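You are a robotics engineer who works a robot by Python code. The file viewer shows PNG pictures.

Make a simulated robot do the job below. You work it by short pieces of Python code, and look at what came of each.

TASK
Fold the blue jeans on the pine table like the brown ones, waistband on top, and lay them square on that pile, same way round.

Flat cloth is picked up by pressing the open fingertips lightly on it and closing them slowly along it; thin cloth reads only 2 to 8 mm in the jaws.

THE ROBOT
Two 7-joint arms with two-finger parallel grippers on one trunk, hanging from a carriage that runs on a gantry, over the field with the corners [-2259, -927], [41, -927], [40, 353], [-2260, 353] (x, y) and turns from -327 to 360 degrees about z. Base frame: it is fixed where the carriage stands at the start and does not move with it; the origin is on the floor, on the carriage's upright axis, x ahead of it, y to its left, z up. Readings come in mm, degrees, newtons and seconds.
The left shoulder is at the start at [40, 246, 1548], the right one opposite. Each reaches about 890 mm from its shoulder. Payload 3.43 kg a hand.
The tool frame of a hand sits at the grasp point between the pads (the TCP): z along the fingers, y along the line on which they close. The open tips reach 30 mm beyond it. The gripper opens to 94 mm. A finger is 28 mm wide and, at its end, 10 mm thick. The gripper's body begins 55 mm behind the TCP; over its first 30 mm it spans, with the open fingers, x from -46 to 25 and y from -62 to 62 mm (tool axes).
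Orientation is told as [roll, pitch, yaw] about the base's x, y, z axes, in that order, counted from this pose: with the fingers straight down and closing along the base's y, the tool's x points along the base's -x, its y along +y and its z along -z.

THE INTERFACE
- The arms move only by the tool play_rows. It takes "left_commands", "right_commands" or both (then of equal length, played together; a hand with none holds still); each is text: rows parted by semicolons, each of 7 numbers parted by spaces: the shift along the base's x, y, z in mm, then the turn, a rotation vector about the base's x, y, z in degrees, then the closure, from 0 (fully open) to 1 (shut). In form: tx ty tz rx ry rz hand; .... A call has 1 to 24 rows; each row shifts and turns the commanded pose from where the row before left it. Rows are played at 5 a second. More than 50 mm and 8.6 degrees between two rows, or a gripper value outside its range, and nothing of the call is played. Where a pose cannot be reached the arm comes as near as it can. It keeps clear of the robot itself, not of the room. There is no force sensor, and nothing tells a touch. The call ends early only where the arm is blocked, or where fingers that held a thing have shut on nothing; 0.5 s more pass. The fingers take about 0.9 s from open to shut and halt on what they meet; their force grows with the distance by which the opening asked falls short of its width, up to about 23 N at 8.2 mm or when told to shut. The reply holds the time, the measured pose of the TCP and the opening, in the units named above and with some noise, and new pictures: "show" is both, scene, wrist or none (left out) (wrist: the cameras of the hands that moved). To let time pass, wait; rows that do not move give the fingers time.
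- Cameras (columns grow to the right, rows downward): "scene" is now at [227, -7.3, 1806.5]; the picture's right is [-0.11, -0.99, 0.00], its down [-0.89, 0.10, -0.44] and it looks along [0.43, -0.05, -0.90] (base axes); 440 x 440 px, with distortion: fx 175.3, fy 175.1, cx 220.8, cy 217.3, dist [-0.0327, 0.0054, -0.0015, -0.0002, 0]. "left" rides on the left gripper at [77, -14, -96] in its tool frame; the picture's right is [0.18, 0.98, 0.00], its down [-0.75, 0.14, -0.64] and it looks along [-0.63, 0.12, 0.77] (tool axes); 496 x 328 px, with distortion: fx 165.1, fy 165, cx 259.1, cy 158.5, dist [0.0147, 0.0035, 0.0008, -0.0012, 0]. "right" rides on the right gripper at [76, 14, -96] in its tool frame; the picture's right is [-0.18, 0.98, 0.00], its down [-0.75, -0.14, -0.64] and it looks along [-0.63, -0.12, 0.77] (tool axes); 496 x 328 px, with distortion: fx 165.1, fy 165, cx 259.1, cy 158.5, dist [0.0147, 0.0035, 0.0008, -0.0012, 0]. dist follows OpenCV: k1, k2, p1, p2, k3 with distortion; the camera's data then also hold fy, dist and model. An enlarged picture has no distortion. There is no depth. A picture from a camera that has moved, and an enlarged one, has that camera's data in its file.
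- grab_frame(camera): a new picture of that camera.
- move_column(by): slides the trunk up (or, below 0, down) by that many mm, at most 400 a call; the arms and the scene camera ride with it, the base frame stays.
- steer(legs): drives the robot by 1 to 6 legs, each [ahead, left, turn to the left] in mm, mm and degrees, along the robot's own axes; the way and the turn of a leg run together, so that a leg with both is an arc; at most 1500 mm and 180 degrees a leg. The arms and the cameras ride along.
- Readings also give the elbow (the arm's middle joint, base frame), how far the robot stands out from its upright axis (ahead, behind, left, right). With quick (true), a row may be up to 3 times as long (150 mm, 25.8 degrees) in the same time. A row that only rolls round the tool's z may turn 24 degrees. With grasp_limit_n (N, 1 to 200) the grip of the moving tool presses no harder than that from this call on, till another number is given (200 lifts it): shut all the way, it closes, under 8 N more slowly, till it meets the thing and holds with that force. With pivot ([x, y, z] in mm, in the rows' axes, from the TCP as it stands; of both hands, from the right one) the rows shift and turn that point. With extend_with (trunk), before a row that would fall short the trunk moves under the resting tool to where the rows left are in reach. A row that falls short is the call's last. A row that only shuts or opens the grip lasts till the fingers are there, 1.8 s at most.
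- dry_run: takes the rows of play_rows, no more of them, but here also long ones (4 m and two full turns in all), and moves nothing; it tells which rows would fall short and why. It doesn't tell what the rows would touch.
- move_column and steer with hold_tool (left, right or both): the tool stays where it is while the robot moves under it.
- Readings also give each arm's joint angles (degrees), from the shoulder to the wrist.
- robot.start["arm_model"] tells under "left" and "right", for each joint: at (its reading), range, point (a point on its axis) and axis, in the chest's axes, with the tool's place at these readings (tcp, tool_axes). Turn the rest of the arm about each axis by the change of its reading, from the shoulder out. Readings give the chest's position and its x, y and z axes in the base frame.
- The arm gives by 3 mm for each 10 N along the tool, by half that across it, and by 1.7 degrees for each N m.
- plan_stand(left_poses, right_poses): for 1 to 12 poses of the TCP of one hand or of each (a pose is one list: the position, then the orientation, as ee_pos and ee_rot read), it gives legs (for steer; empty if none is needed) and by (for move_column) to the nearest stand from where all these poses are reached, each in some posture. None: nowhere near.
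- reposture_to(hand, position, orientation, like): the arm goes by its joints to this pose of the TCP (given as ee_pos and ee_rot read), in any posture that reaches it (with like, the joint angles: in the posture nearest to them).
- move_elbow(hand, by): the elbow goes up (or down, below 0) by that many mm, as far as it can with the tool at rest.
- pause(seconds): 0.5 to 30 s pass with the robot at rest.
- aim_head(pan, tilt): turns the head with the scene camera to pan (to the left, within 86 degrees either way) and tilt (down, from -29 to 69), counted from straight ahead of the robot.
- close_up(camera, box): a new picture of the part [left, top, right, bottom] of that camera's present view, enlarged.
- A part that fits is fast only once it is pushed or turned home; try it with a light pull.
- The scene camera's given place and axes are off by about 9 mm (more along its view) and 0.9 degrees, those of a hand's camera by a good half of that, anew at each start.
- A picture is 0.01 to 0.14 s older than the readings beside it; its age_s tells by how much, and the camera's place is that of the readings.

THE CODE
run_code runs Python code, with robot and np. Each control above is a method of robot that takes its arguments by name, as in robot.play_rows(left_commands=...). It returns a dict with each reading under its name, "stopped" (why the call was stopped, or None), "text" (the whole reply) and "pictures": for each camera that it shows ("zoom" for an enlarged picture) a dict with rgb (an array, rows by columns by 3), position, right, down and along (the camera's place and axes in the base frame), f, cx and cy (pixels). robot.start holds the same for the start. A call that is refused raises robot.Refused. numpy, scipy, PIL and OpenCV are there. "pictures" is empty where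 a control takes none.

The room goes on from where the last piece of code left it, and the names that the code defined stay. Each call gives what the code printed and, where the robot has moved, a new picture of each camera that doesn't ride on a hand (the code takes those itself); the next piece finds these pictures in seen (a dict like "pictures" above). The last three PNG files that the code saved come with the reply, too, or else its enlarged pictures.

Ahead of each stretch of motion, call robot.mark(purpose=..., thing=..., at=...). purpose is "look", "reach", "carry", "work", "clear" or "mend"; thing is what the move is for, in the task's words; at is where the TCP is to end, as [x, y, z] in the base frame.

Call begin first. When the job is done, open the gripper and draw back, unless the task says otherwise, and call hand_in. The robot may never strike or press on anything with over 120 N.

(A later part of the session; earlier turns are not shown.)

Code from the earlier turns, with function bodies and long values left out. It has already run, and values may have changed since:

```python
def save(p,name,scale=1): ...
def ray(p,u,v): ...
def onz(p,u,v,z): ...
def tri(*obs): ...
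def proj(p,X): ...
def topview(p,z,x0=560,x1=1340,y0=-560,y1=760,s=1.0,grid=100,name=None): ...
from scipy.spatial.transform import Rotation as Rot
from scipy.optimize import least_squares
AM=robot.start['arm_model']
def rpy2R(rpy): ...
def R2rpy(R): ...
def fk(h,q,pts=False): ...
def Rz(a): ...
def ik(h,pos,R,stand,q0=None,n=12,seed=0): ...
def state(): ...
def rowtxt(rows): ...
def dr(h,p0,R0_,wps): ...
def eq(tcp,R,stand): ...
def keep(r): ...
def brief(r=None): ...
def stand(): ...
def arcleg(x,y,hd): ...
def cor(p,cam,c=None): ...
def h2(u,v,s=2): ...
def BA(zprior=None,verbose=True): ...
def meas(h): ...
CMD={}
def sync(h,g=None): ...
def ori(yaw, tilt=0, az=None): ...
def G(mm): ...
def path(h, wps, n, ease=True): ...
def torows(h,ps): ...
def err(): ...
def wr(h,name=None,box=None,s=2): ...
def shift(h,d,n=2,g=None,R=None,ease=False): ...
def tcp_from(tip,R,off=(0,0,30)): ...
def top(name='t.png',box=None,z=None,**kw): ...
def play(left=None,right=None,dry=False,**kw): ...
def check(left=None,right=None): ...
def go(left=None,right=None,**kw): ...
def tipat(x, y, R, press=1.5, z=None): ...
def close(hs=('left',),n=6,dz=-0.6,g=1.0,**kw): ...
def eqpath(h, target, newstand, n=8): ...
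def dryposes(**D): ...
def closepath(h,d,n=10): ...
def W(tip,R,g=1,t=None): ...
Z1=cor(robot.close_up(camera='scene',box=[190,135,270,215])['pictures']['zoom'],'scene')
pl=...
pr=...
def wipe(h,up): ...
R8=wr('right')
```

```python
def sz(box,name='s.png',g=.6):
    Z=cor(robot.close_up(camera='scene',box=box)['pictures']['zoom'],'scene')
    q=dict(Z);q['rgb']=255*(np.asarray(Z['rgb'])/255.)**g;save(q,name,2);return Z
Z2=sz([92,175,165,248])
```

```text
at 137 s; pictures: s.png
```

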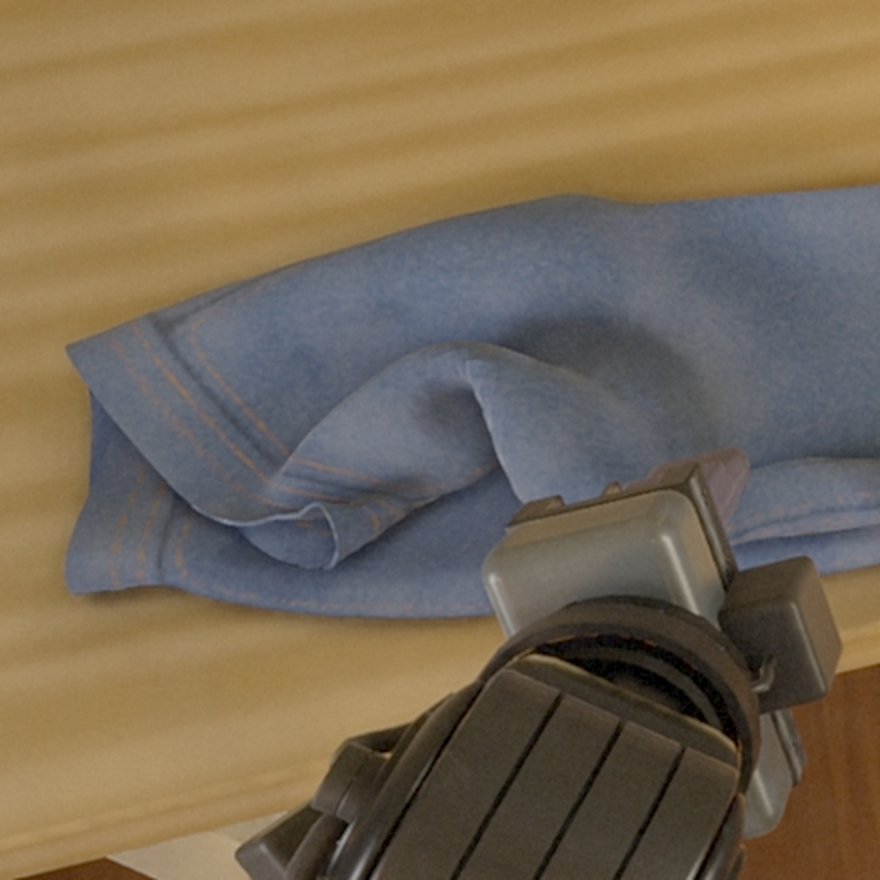

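```python
for uv in((330,565),(328,505),(225,520),(495,468),(470,360),(68,348),(75,592)): print(uv,onz(Z2,*h2(*uv),815).round(),onz(Z2,*h2(*uv),840).round())
robot.mark(purpose='mend',thing='upper waist corner of the blue jeans',at=[680,520,842])
Ra=ori(-62,8,28)
pl=path('left',[W([635,450,880],ori(-78,28,10),G(46)),W([674,518,866],Ra,G(54))],11)
go(pl);err()
L8=wr('left',box=[140,40,380,200])
```

```text
(330, 565) [664. 514. 815.] [649. 501. 840.]
(328, 505) [689. 515. 815.] [672. 502. 840.]
(225, 520) [692. 551. 815.] [676. 536. 840.]
(495, 468) [688. 456. 815.] [672. 445. 840.]
(470, 360) [736. 463. 815.] [719. 452. 840.]
(68, 348) [782. 608. 815.] [762. 592. 840.]
(75, 592) [677. 602. 815.] [661. 585. 840.]
left meas-cmd [0.8 0.2 0.7] [ 0.  -0.1  0. ] gap 55.0
right meas-cmd [-0.2 -0.8 -0. ] [ 0.2  0.1 -0.2] gap 33.9
at 140 s; pictures: scene, l.png
```

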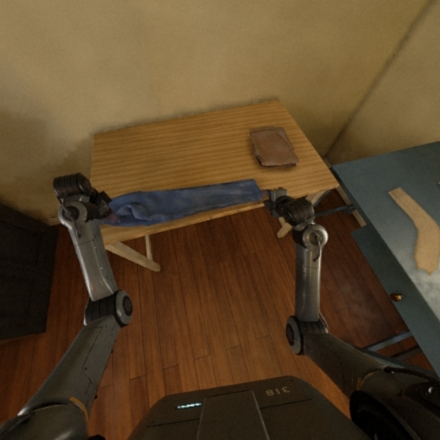

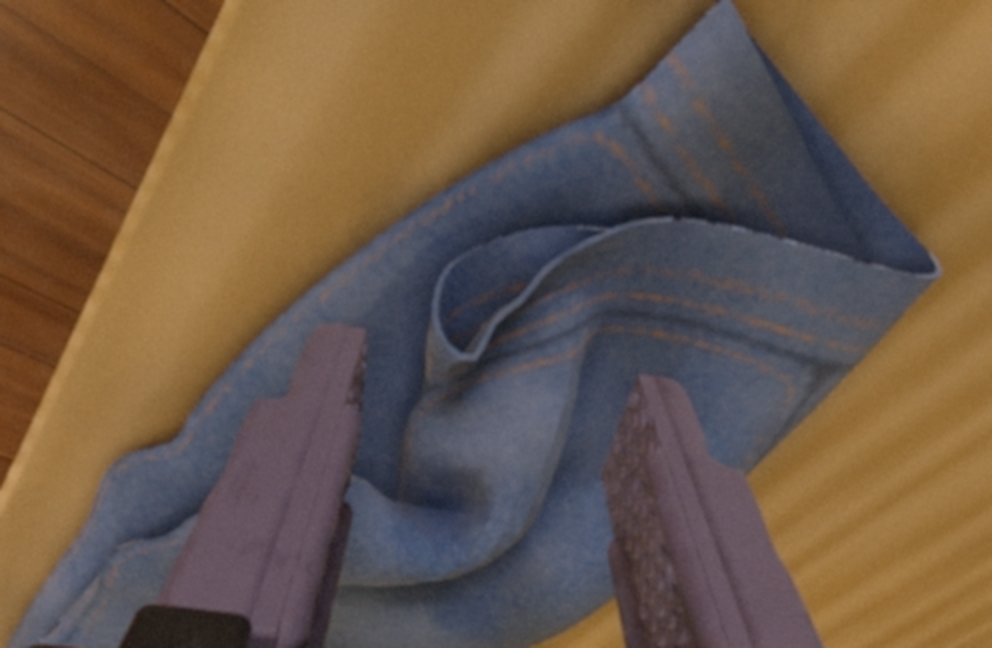

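```python
print('top',tri((L8,*h2(472,358)),(Z2,*h2(328,505))))
print('bottom',tri((L8,*h2(445,272)),(Z2,*h2(330,565))))
print('band',tri((L8,*h2(610,230)),(Z2,*h2(235,523))))
print('fold',tri((L8,*h2(938,270)),(Z2,*h2(68,348))))
print('valley',tri((L8,*h2(590,325)),(Z2,*h2(285,470))))
print('seam',tri((L8,*h2(410,420)),(Z2,*h2(415,510))))
```

```text
top (array([682.7, 508.2, 828.1]), [2.2, 2.2])
bottom (array([669.7, 517.6, 808.4]), [1.6, 1.6])
band (array([700.1, 553.1, 804.6]), [3.0, 3.0])
fold (array([773.3, 600.7, 828.5]), [1.9, 1.9])
valley (array([710.8, 530.6, 814.3]), [2.6, 2.6])
seam (array([678.8, 480.8, 823.7]), [5.2, 5.2])
at 140 s; pictures: none, as the robot has not moved
```

```python
Ra=ori(-62,0,0)
go(path('left',[W([686,509,840],Ra,G(50),.5),W([688,507,810.5],Ra,G(48),1)],7));err()
L9=wr('left',name='l0.png',box=[170,70,350,190])
play(closepath('left',Ra[:,1]*6+[0,0,0.5],n=7));err()
L9=wr('left',box=[170,70,350,190])
```

```text
left meas-cmd [1.7 0.1 1.5] [-0.2 -0.2  0. ] gap 49.1
right meas-cmd [-0.  -1.   0.1] [ 0.2  0.1 -0.2] gap 33.9
left meas-cmd [ 1.4 -0.2  0.8] [-0.2  0.1  0.1] gap 9.0
right meas-cmd [-0.3 -0.9 -0.1] [ 0.2  0.1 -0.2] gap 33.9
at 149 s; pictures: scene, l0.png, l.png
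```

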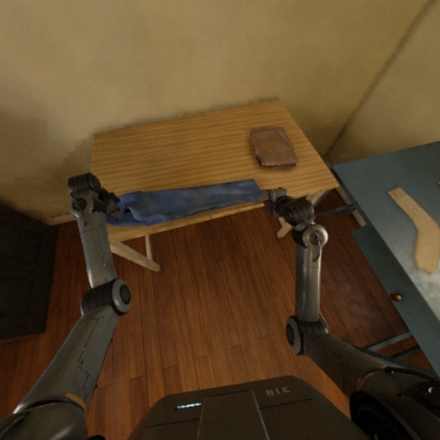

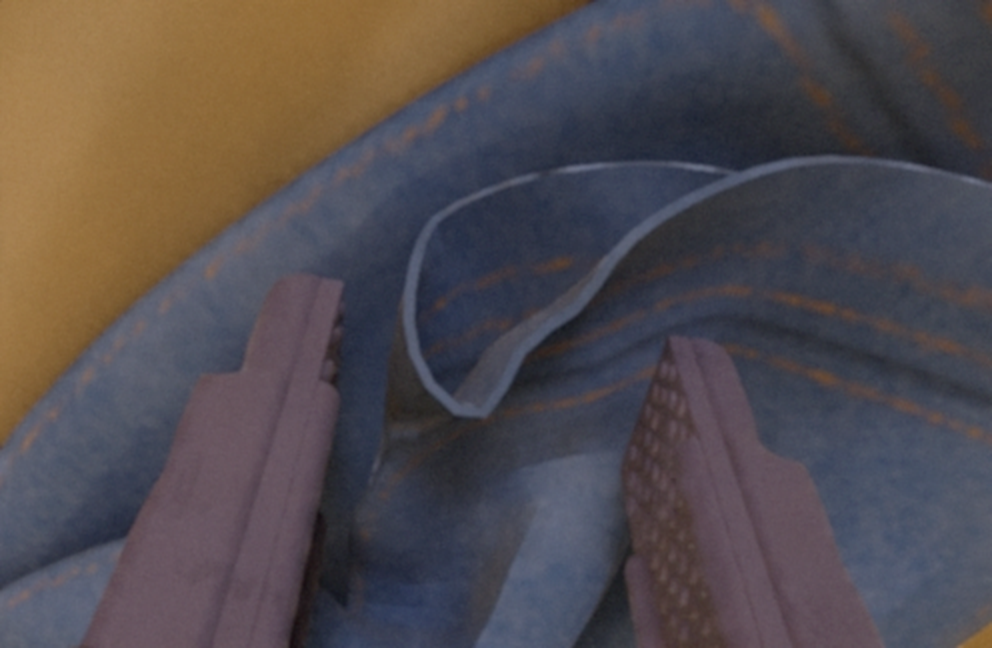

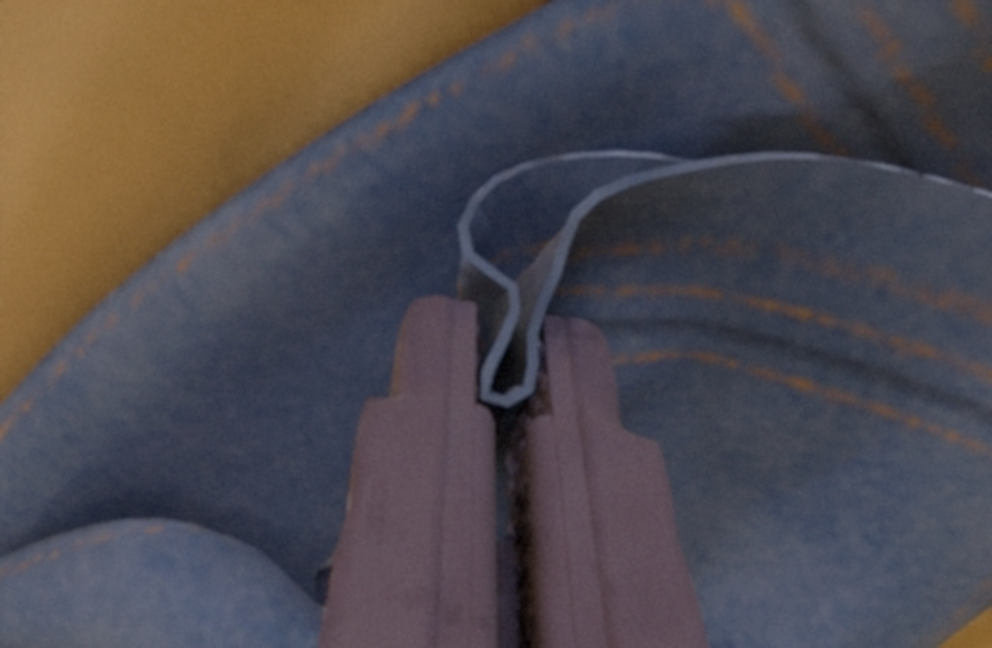

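```python
pl=path('left',[W([698,522,830],ori(-68,4,10)),W([716,560,836],ori(-82,12,0)),W([714,584,830],ori(-91,24,0)),W([704,584,820],ori(-92,34,-2))],12)
go(pl);err()
L9=wr('left');T=top(x0=560,x1=900,y0=-200,y1=680,s=1.5)
```

```text
left meas-cmd [ 0.9 -0.1 -0.3] [-0.  -0.1  0.1] gap 7.0
right meas-cmd [-0.1 -0.7 -0. ] [ 0.2  0.1 -0.2] gap 33.9
at 152 s; pictures: scene, l.png, t.png
```

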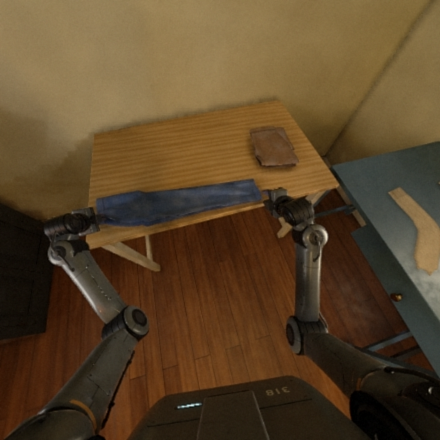

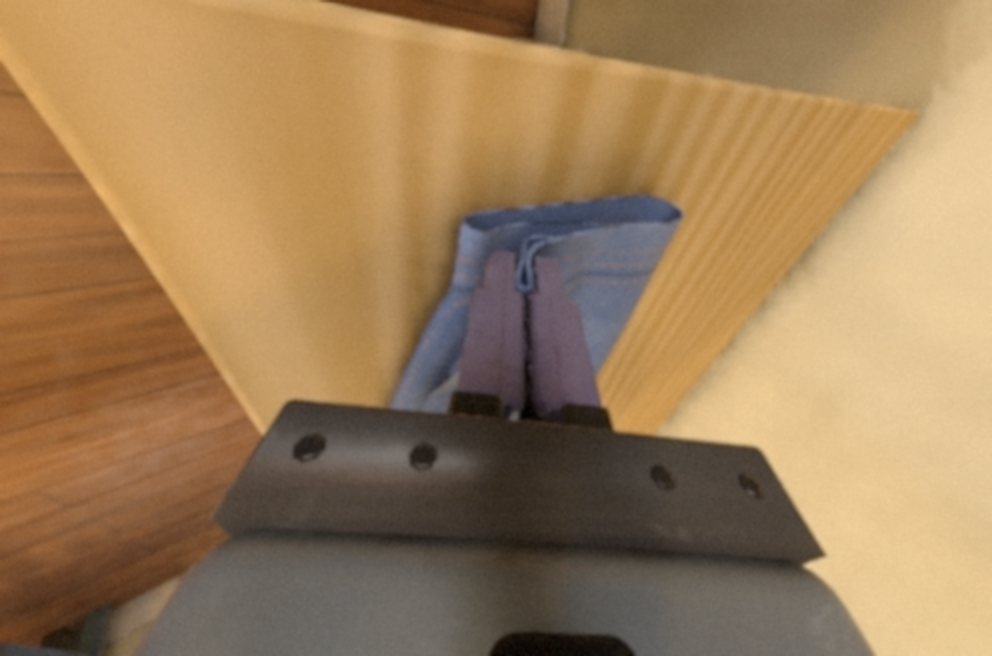

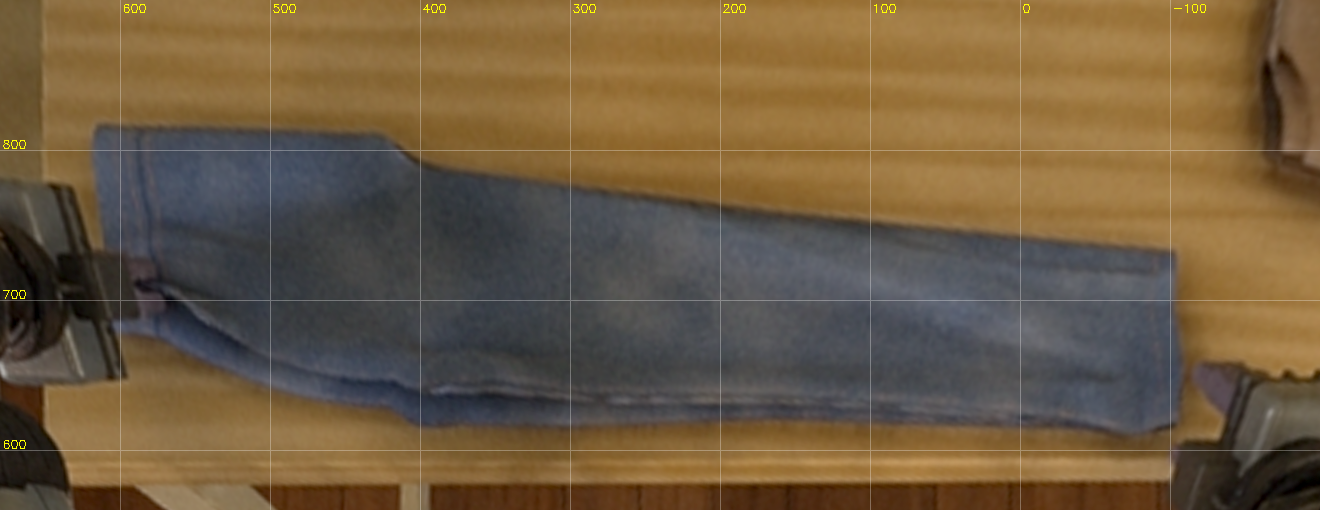

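```python
robot.mark(purpose='clear',thing='upper waist corner of the blue jeans',at=[520,590,960])
p,R,_=CMD['left'];Re=ori(-45,35,10)
pl=path('left',[(p+[-7,0,0],R,1,.08),(p+[-9,0,3],R,G(20),.24),(p+[-32,0,3],R,G(20),.38),(p+[-56,0,8],R,G(22),.5),(p+[-95,0,55],ori(-75,35,0),G(40),.72),([520,590,965],Re,G(60),1)],19,ease=False)
Rv=ori(0)
pr=path('right',[W([630,-88,878],ori(45,22,0),G(48)),W([672,-82,862],Rv,G(60))],19)
go(pl,pr);brief();err()
T=top(x0=560,x1=900,y0=-200,y1=680,s=1.5);R8=wr('right',box=[140,40,380,200])
```

```text
stopped: None | t 157.8
left [520.8, 589.8, 965.1] [29.9, -19.2, -50.1] gap 60.1 q [11.6, -11.7, 39.1, 132.7, -12.6, -102.0, -67.9] elb [196.0, 391.0, 895.0]
right [670.8, -82.9, 891.6] [0.0, 0.2, 0.1] gap 59.3 q [53.6, -2.5, -16.0, 47.3, 48.4, -105.3, -43.9] elb [334.0, -52.0, 1043.0]
chest [38.0, 214.6, 1219.2] hd -8.0 [40.5, 214.1, -8.0] head [-6.2, 64.1]
left meas-cmd [ 0.8 -0.2  0.1] [ 0.  -0.   0.1] gap 60.1
right meas-cmd [-1.2 -0.9 -0.4] [-0.   0.2  0.1] gap 59.3
at 158 s; pictures: scene, t.png, r.png
```

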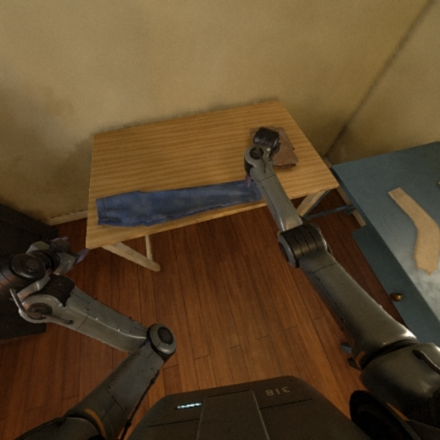

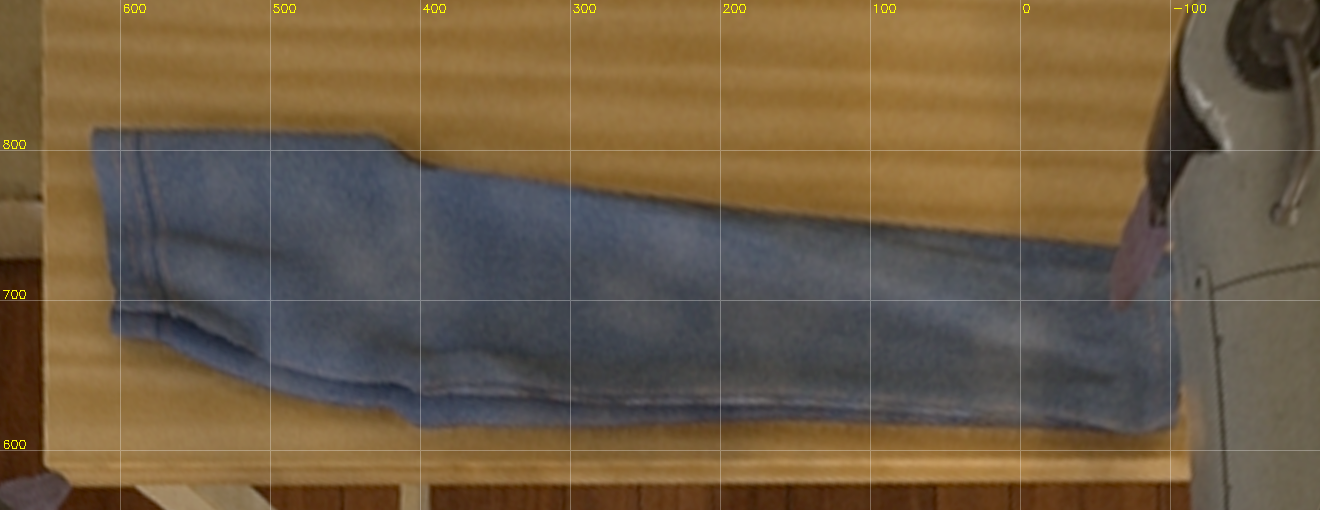

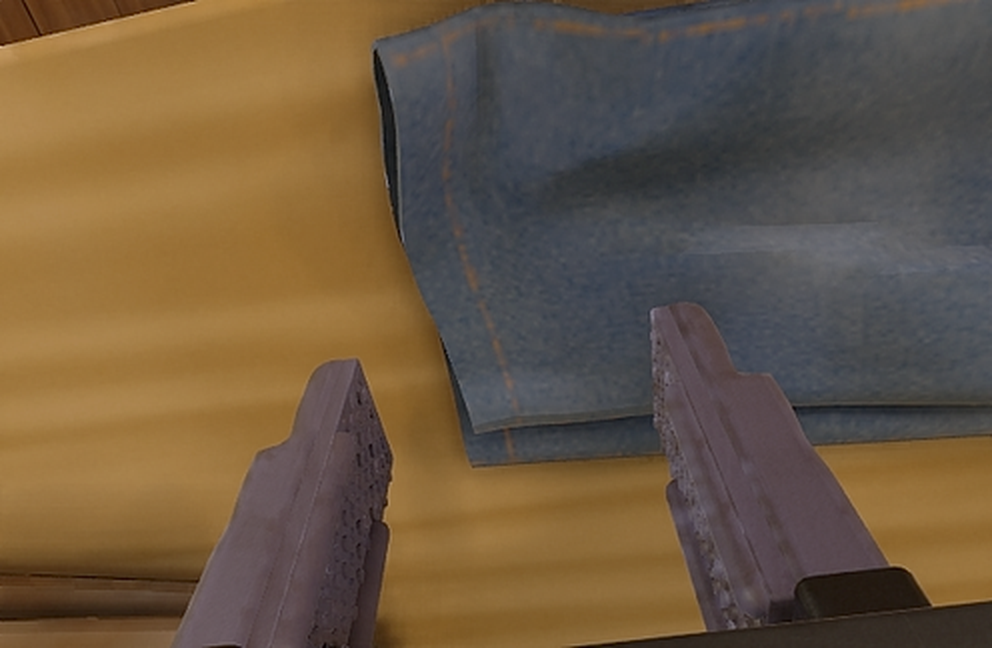

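```python
for uv,z in(((471,466),809),((475,433),816),((374,48),822),((403,243),812)): print(onz(R8,*h2(*uv),z).round())
robot.mark(purpose='reach',thing='hems of the blue jeans',at=[672,-80,833])
brief(robot.move_column(by=100,hold_tool='right'))
r=robot.steer(legs=[arcleg(37,348,47)],hold_tool='right');brief(r);sync('left');sync('right')
R8=wr('right',box=[140,40,380,200])
```

```text
[ 736. -104.  809.]
[718. -99. 816.]
[613. -99. 822.]
[ 657. -106.  812.]
stopped: None | t 159.8
left [520.9, 590.1, 1064.5] [29.9, -19.2, -50.2] gap 60.1 q [11.7, -11.8, 39.3, 132.7, -12.7, -102.0, -68.0] elb [196.0, 391.0, 995.0]
right [670.8, -82.8, 891.3] [0.0, 0.2, 0.1] gap 59.3 q [52.8, -7.6, -1.5, 32.7, 40.6, -84.7, -41.5] elb [333.0, -29.0, 1141.0]
chest [38.1, 214.6, 1319.0] hd -8.0 [40.5, 214.1, -8.0] head [-6.2, 64.1]
stopped: None | t 168.8
left [-16.2, 958.2, 1064.9] [29.9, -19.2, 5.6] gap 60.1 q [10.6, -10.4, 37.5, 132.8, -9.2, -102.1, -69.3] elb [-43.0, 579.0, 992.0]
right [662.9, -74.4, 891.9] [0.1, 0.0, 0.7] gap 59.3 q [-3.9, 30.7, 62.0, 73.5, 62.3, -109.9, -78.8] elb [375.0, 77.0, 1041.0]
chest [22.9, 348.0, 1318.2] hd 47.8 [21.7, 349.0, 47.8] head [-6.2, 64.1]
at 169 s; pictures: scene, r.png
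```

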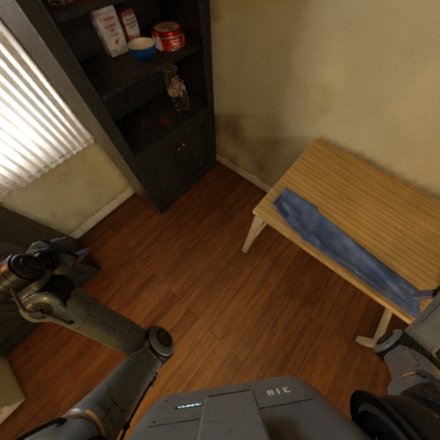

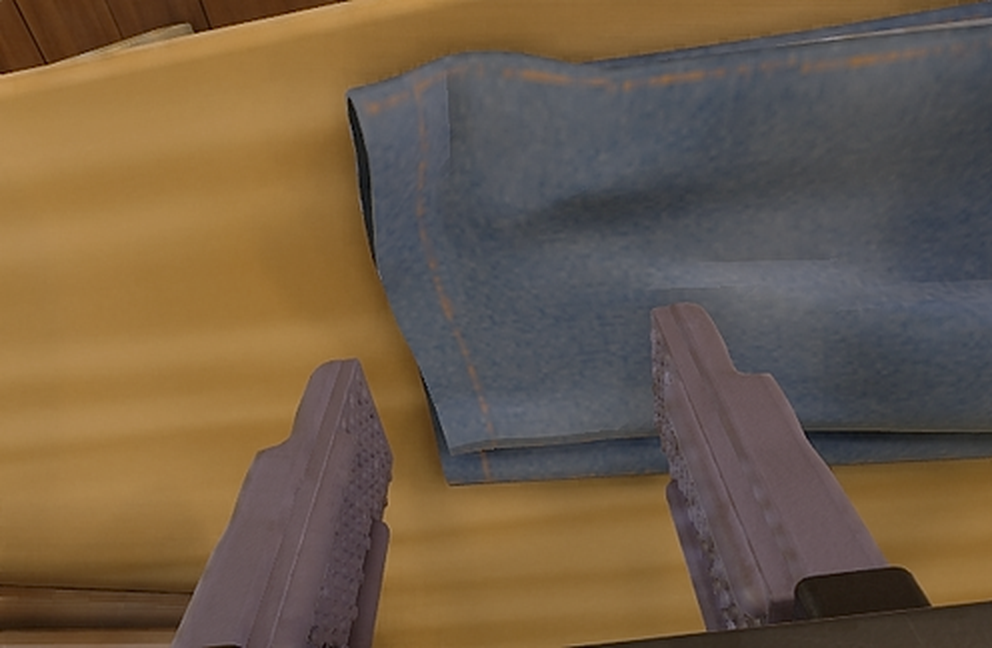

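```python
r=robot.aim_head(pan=-48,tilt=56);keep(r)
def oy(lean,xt=0,yaw=0):
    # closing along y; lean>0: fingers point to +y; xt: fingers point to +x
    return Rot.from_euler('x',lean,degrees=True).as_matrix()@ori(yaw,xt,0)
hemw=[W([672,-42,850],oy(6)),W([673,10,893],oy(4)),W([674,80,903],oy(-8)),W([675,150,884],oy(-24)),W([676,196,848],oy(-36)),W([676,204,824],oy(-40))]
waistw=[W([745,585,870],oy(-4)),W([745,580,804],oy(-4)),W([744,535,860],oy(-6)),W([742,450,925],oy(-2)),W([740,340,950],oy(10)),W([738,220,925],oy(26)),W([737,145,875],oy(38)),W([737,130,842],oy(42))]
dryposes(right=[W([672,-80,804],oy(4))]+hemw+[W([676,265,830],oy(-40)),W([690,350,900],oy(-25))]+waistw+[W([737,60,850],oy(42))])
T=top(x0=560,x1=1100,y0=-420,y1=680,s=1.2)
```

```text
right hand would fall short: row 3, 4, 5, 6, 7, 8, 9, 10, 11, 12, 13, 14, 15, 16 (row 3: the arm would meet the robot's body; short by 11.0 mm and 0.0 degrees; another posture of the arm reaches the last pose; with extend_with the robot looks for a place from which the rows are in reach)
at 170 s; pictures: scene, t.png
```

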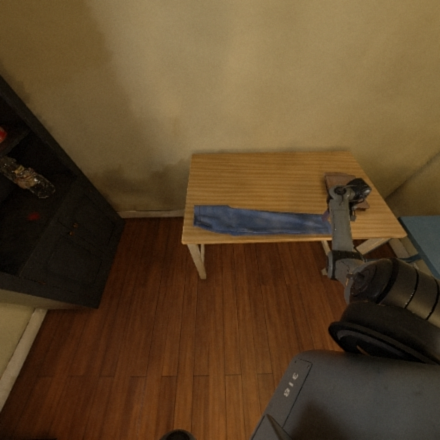

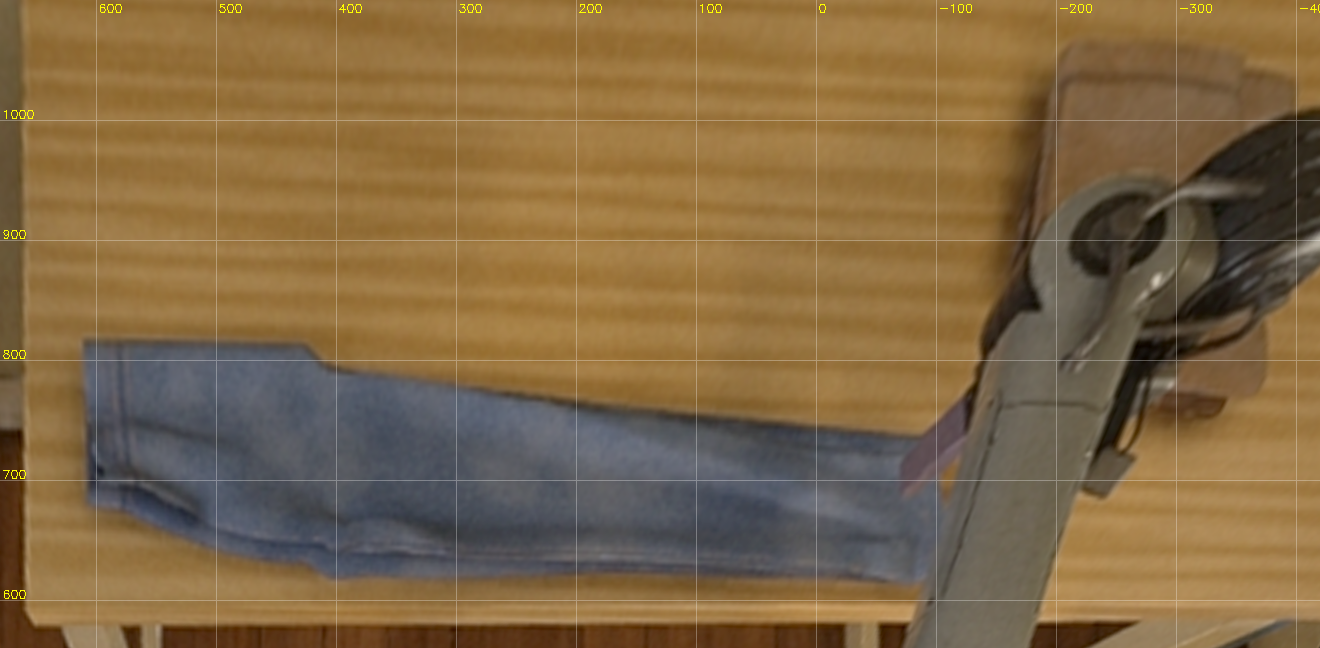

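```python
def swivels(h,pos,R,st):
    # sample elbow swivel; returns list of (swivel deg, q, elbow chest frame)
    x,y,hd,z=st;C=Rz(hd);p=C.T@(np.array(pos,float)-[x,y,z]);Rc=C.T@R
    S=np.array([40,246.2 if h=='left' else -246.2,0]);Wr=p-Rc[:,2]*190;d=np.linalg.norm(Wr-S);u=(Wr-S)/d
    if d>702: return d,[]
    a_=(340.2**2-361.8**2+d*d)/(2*d);rr=np.sqrt(max(340.2**2-a_**2,1))
    dn=np.array([0,0,-1.]);dn-=u*(dn@u);dn/=np.linalg.norm(dn);sd=np.cross(u,dn)*(1 if h=='left' else -1)
    out=[];lo,hi=np.array(AM[h]['range']).T;q=np.array([30,20,0,60,0,-80,0.])
    for sw in range(-30,121,15):
        E=S+u*a_+rr*(np.cos(np.radians(sw))*dn+np.sin(np.radians(sw))*sd)
        def f(q):
            a,b,P=fk(h,q,True);return np.r_[a-p,300*Rot.from_matrix(b@Rc.T).as_rotvec(),0.2*(P[3]-E)]
        r=least_squares(f,q,max_nfev=40);q=r.x
        if np.linalg.norm(r.fun[:6])<2 and (q>lo).all() and (q<hi).all(): out.append((sw,q.round().astype(int).tolist(),E.round().astype(int).tolist()))
    return d,out
for w in [(CMD['right'][0],CMD['right'][1]),hemw[1],hemw[2],hemw[3],hemw[5],waistw[1],waistw[4],waistw[7]]:
    d,o=swivels('right',w[0],w[1],stand());print(np.round(w[0]),round(d),[x[0] for x in o]);print('    ',o[:1],o[len(o)//2:len(o)//2+1])
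```

```text
[663. -74. 892.] 569 [-15, 0, 15]
     [(-15, [11, 25, 94, 78, -46, -108, -2], [117, -401, -293])] [(0, [4, 23, 81, 82, 1, -105, -35], [64, -406, -300])]
[673.   8. 923.] 533 [-15, 0]
     [(-15, [17, 18, 86, 90, -32, -115, -8], [137, -372, -301])] [(0, [5, 19, 71, 91, 12, -113, -35], [80, -385, -308])]
[674.  84. 933.] 494 [0, 15]
     [(0, [8, 13, 64, 100, -23, -114, 3], [95, -345, -321])] [(15, [-3, 19, 50, 100, 17, -114, -19], [41, -379, -313])]
[675. 162. 911.] 501 [30]
     [(30, [-7, 27, 27, 99, 10, -114, 9], [33, -411, -298])] [(30, [-7, 27, 27, 99, 10, -114, 9], [33, -411, -298])]
[676. 223. 847.] 566 [30, 45]
     [(30, [5, 26, 16, 81, -31, -115, 56], [87, -396, -302])] [(45, [3, 36, -4, 82, 17, -114, 24], [81, -442, -275])]
[745. 582. 834.] 705 []
     [] []
[740. 335. 980.] 538 []
     [] []
[737. 110. 864.] 637 [-30, -15]
     [(-30, [28, 26, 84, 58, 25, -113, -56], [173, -418, -262])] [(-15, [27, 28, 79, 56, 39, -114, -67], [137, -422, -275])]
at 170 s; pictures: none, as the robot has not moved
```

```python
def dryat(h,ws,ns,pre=3):
    a,f=eqpath(h,(CMD[h][0],CMD[h][1]),ns,n=pre)
    ps=a+[f(w[0],w[1]) for w in ws]
    return robot.dry_run(**{h+'_commands':rowtxt(torows(h,ps))})['text']
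s=stand();hp=[W([672,-80,804],oy(4))]+hemw+[W([676,265,830],oy(-40))]
for dz in (60,100,130): print(dz,dryat('right',hp,(s[0],s[1],s[2],s[3]+dz)))
for ns in ((38,300,25,1330),(38,300,35,1380)): print(ns,dryat('right',hp,ns))
```

```text
60 right hand would fall short: row 7, 8, 9, 10, 11 (row 7: the arm would meet the robot's body; short by 25.0 mm and 4.0 degrees; another posture of the arm reaches the last pose; with extend_with the robot looks for a place from which the rows are in reach)
100 every row is in reach
130 every row is in reach
(38, 300, 25, 1330) right hand would fall short: row 6, 7, 8, 9, 10, 11 (row 6: the arm would meet the robot's body; short by 34.0 mm and 1.0 degrees; another posture of the arm reaches the last pose; with extend_with the robot looks for a place from which the rows are in reach)
(38, 300, 35, 1380) right hand would fall short: row 7, 8, 9, 10, 11 (row 7: the arm would meet the robot's body; short by 62.0 mm and 10.0 degrees; another posture of the arm reaches the last pose; with extend_with the robot looks for a place from which the rows are in reach)
at 170 s; pictures: scene
```

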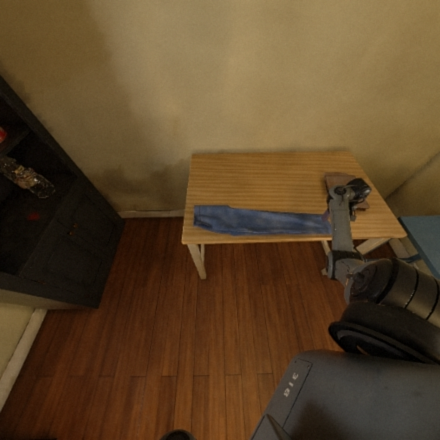

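```python
brief(robot.move_column(by=112,hold_tool='right'));sync('left');sync('right')
Rh=oy(4)
pr=path('right',[W([671,-80,830],Rh,G(62),.55),W([672,-80,804],Rh,G(62),1)],7)
dryposes(right=pr[-1:]+hemw+[W([676,265,830],oy(-40))])
go(right=pr);err()
R8=wr('right',name='r0.png',box=[170,70,350,190])
```

```text
stopped: None | t 172.4
left [-16.2, 958.1, 1176.1] [29.9, -19.2, 5.6] gap 60.1 q [10.6, -10.4, 37.6, 132.8, -9.1, -102.0, -69.3] elb [-43.0, 578.0, 1104.0]
right [663.1, -74.4, 891.3] [0.2, 0.0, 0.8] gap 59.3 q [12.3, 26.9, 77.8, 56.0, 51.4, -81.8, -83.1] elb [411.0, 141.0, 1150.0]
chest [23.0, 347.9, 1430.1] hd 47.8 [21.7, 349.0, 47.8] head [-48.0, 56.0]
every row is in reach
left meas-cmd [ 0.1 -0.2  0.3] [0. 0. 0.] gap 60.1
right meas-cmd [ 0.4 -0.1  0.8] [ 0.   0.1 -0.2] gap 62.0
at 174 s; pictures: scene, r0.png
```

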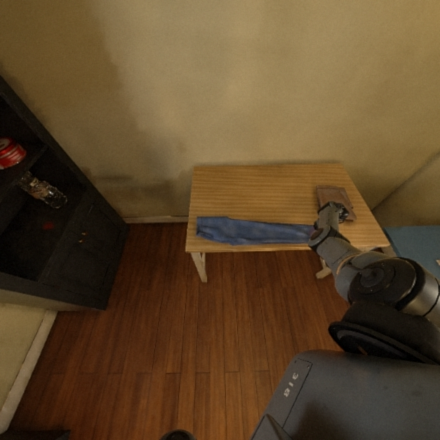

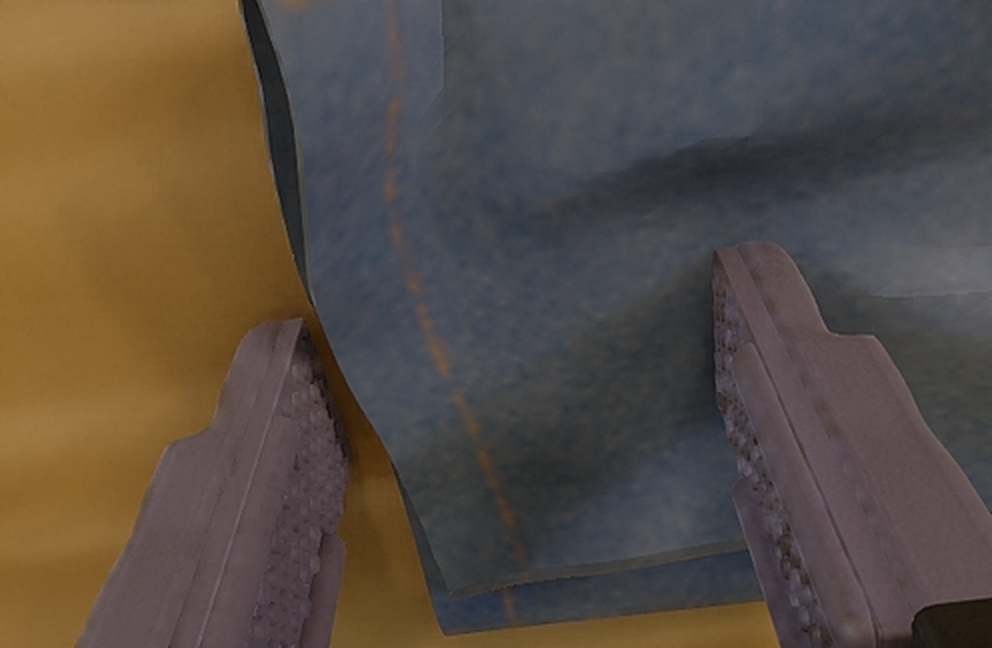

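```python
p,R,g=CMD['right']
pr=[(p+[0,2.3*(i+1),-1.2],R,g+(1-g)*(i+1)/10) for i in range(10)];pr+=[pr[-1]]
play(right=pr);err()
R8=wr('right',box=[170,70,350,190])
```

```text
left meas-cmd [ 0.4 -0.6  0. ] [0. 0. 0.] gap 60.1
right meas-cmd [ 1.6 -2.3  3.6] [-0.5 -0.1 -0.1] gap 9.8
at 177 s; pictures: scene, r.png
```

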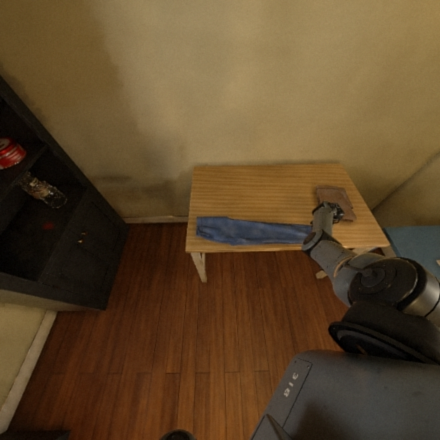

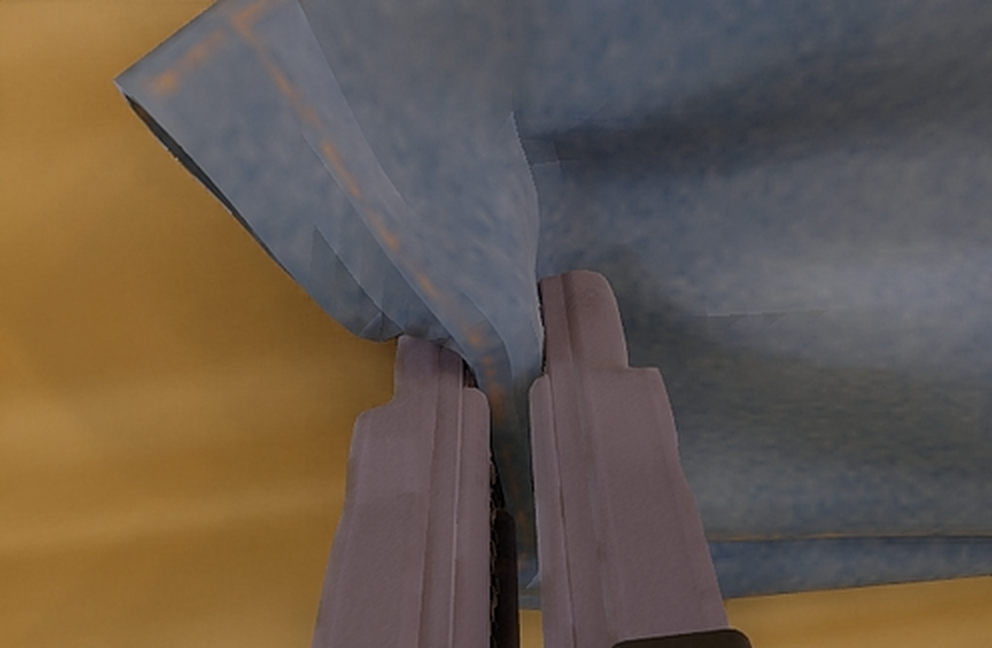

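```python
robot.mark(purpose='work',thing='hems of the blue jeans',at=[676,223,847])
go(right=path('right',hemw[:3],11));err()
R8=wr('right');T=top(x0=560,x1=900,y0=-200,y1=680,s=1.5)
```

```text
left meas-cmd [0.2 0.  0.6] [0. 0. 0.] gap 60.1
right meas-cmd [-0.3 -0.6  1.5] [0.3 0.1 0.1] gap 9.0
at 179 s; pictures: scene, r.png, t.png
```

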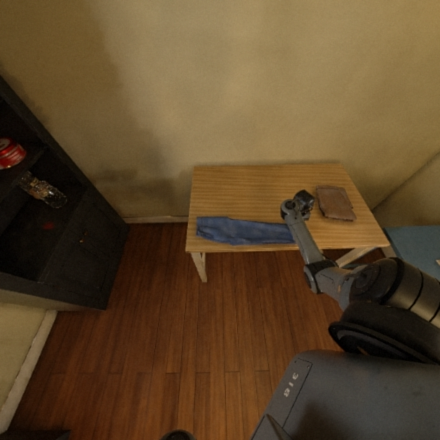

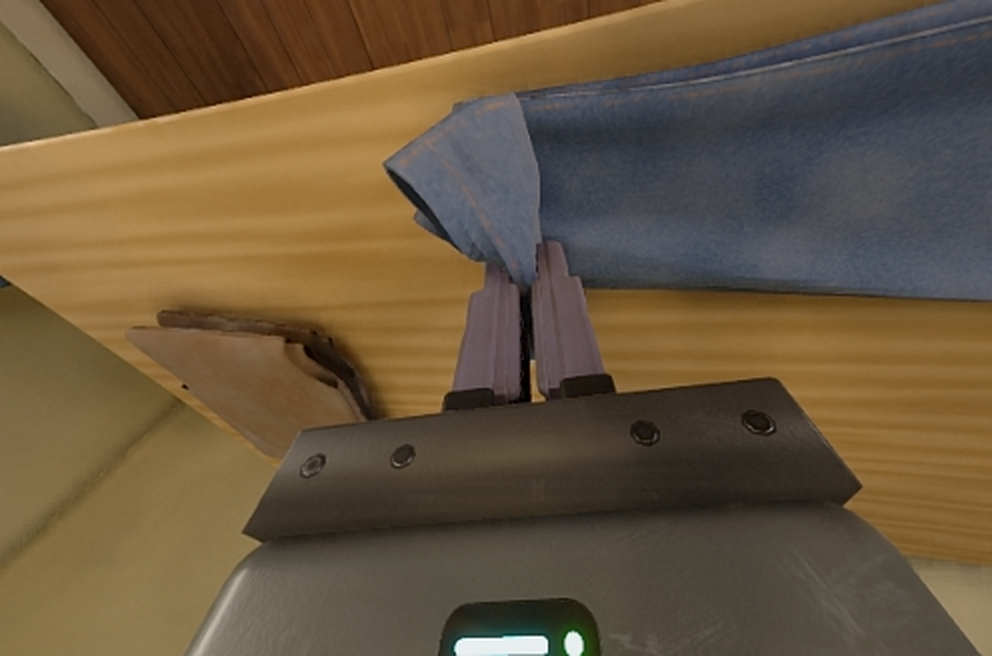

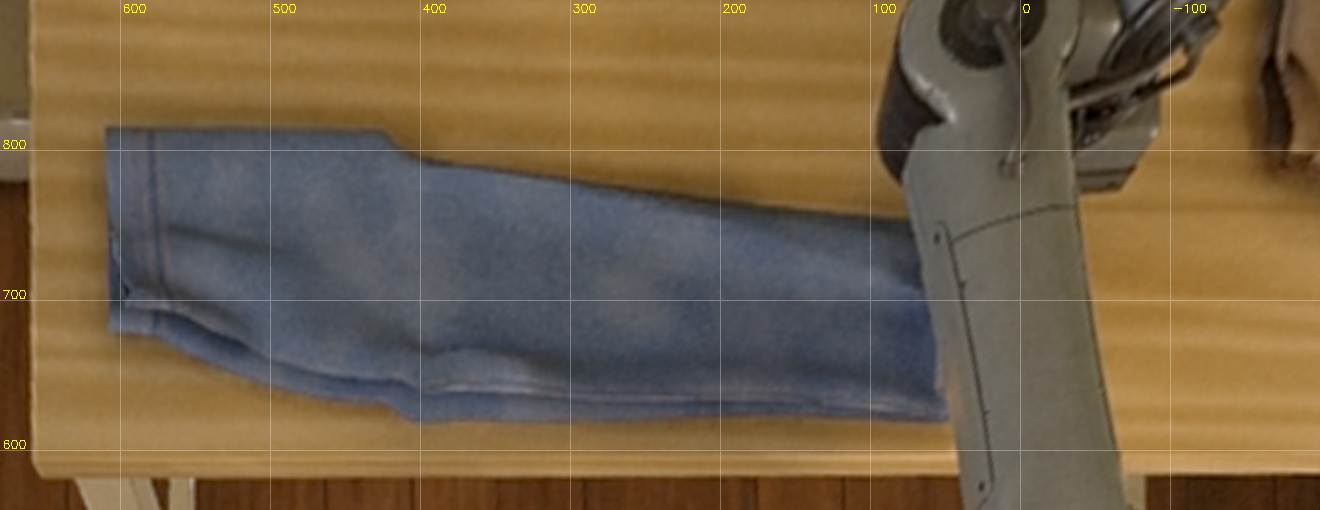

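```python
hw=[W([676,150,884],oy(-24)),W([678,196,850],oy(-38)),W([679,204,824],oy(-46))]
go(right=path('right',hw,12));err();brief()
R8=wr('right');T=top(x0=560,x1=1100,y0=-420,y1=680,s=1.2)
```

```text
left meas-cmd [ 0.3 -0.1  0.7] [0. 0. 0.] gap 60.1
right meas-cmd [-0.3 -0.1  1.5] [-0.  -0.3 -0.1] gap 7.4
stopped: None | t 182.1
left [-15.9, 958.0, 1176.8] [29.9, -19.2, 5.6] gap 60.1 q [10.6, -10.4, 37.5, 132.8, -9.1, -102.1, -69.2] elb [-43.0, 579.0, 1104.0]
right [678.7, 225.5, 846.3] [-46.0, -0.3, -0.1] gap 7.4 q [21.7, 22.9, -20.7, 37.5, 56.7, -90.8, -6.2] elb [419.0, 237.0, 1147.0]
chest [23.0, 347.8, 1430.5] hd 47.8 [21.7, 349.0, 47.8] head [-48.0, 56.0]
at 182 s; pictures: scene, r.png, t.png
```

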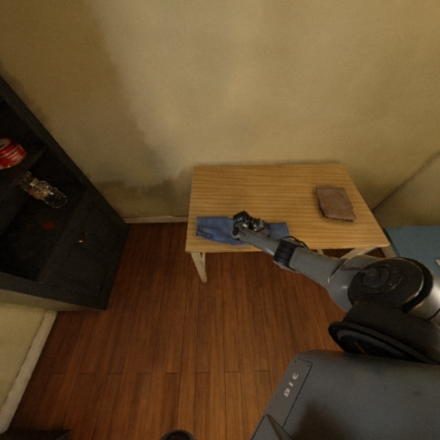

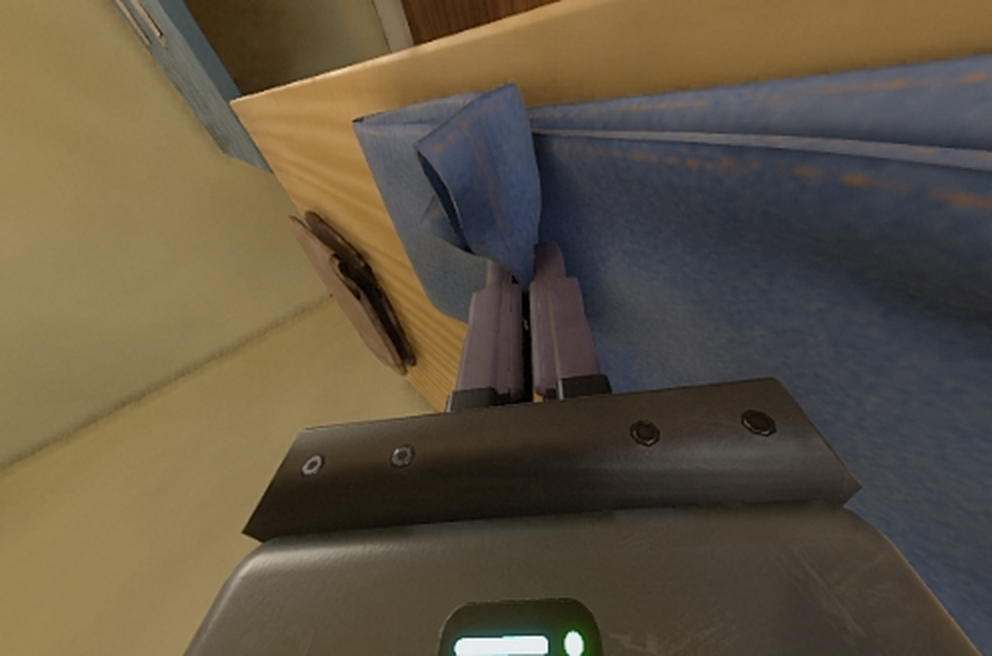

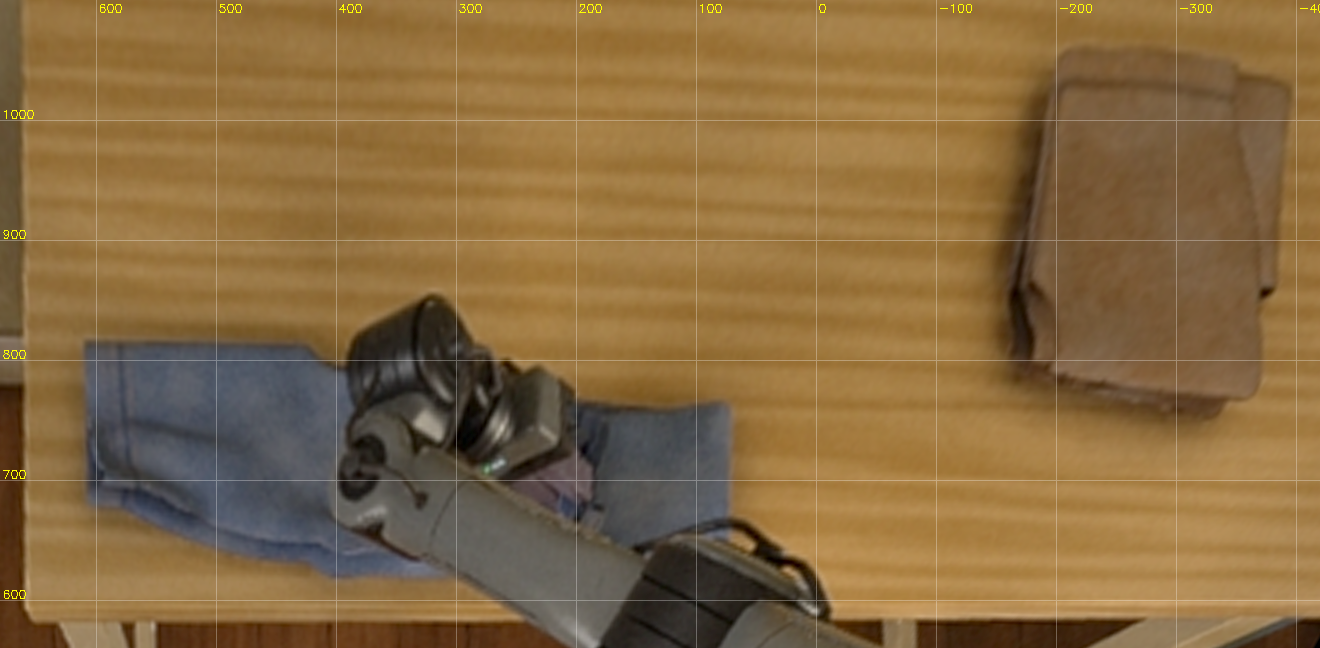

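```python
robot.mark(purpose='clear',thing='hems of the blue jeans',at=[700,350,900])
p,R,_=CMD['right']
pr=path('right',[(p+[0,0,1],R,G(14),.1),(p+[0,2,4],R,G(24),.3),(p+[0,32,2],R,G(24),.5),(p+[0,66,4],R,G(24),.7),W([695,330,875],oy(-30),G(44),1)],14,ease=False)
go(right=pr);err()
R8=wr('right');T=top(x0=560,x1=900,y0=-200,y1=680,s=1.5)
```

```text
left meas-cmd [0.2 0.1 0.8] [0. 0. 0.] gap 60.1
right meas-cmd [-0.4  0.2  0.7] [-0.1 -0.2 -0. ] gap 44.5
at 186 s; pictures: scene, r.png, t.png
```

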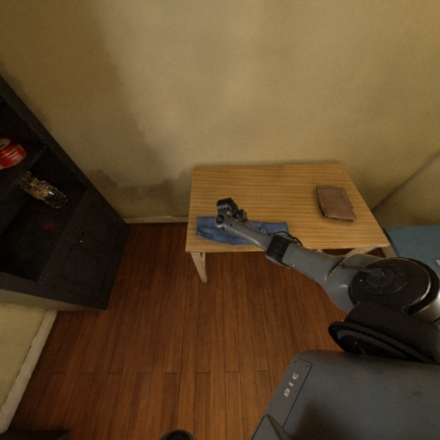

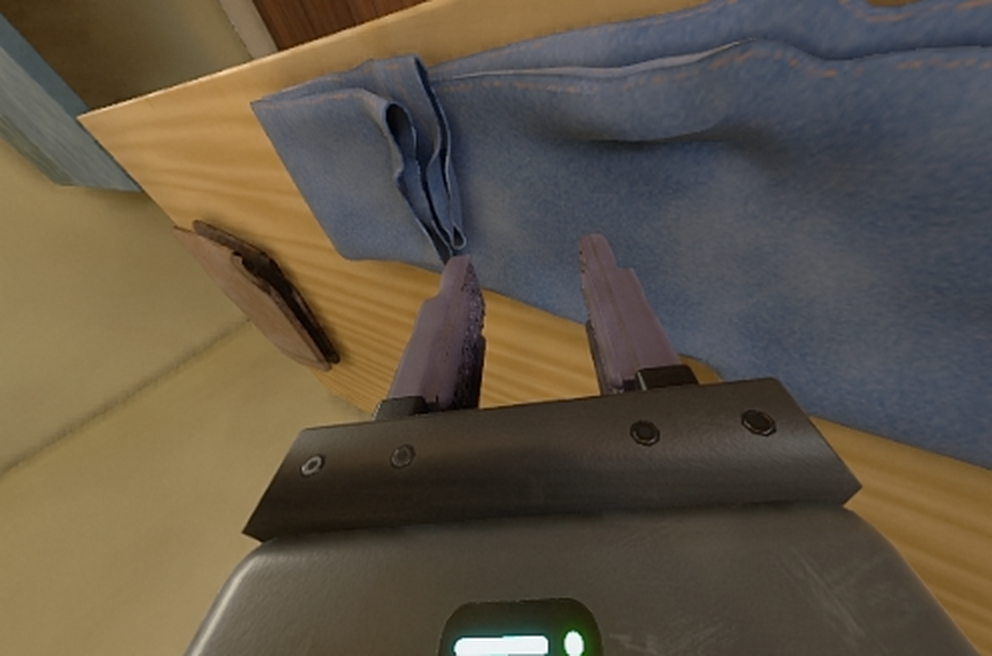

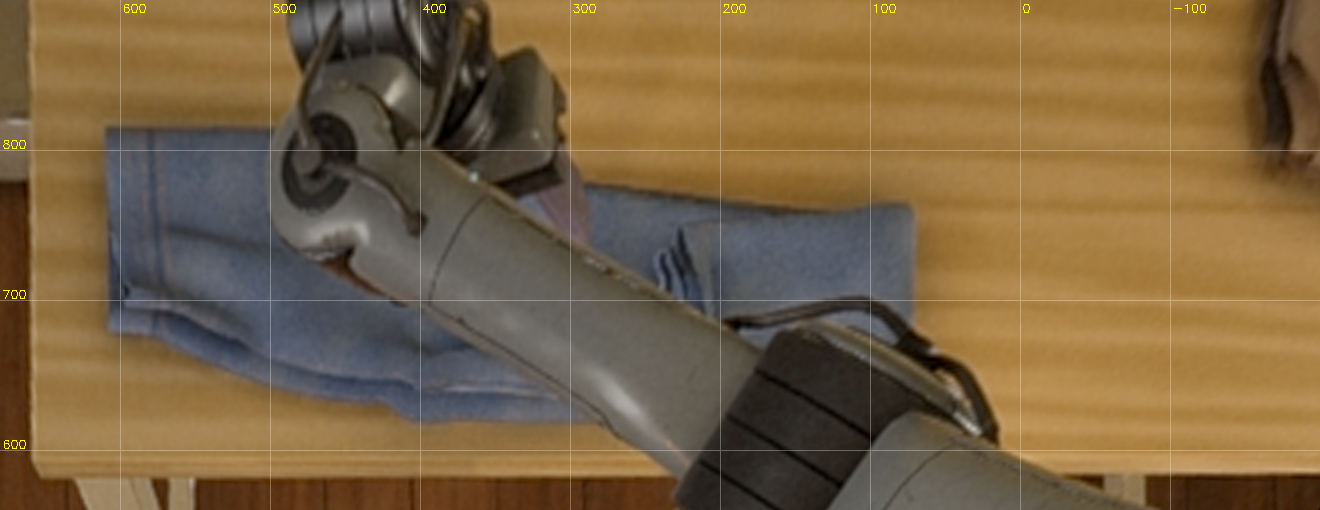

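```python
R9=wr('right',box=[110,15,290,150])
Z2=sz([240,200,300,260])
```

```text
at 186 s; pictures: r.png, s.png
```

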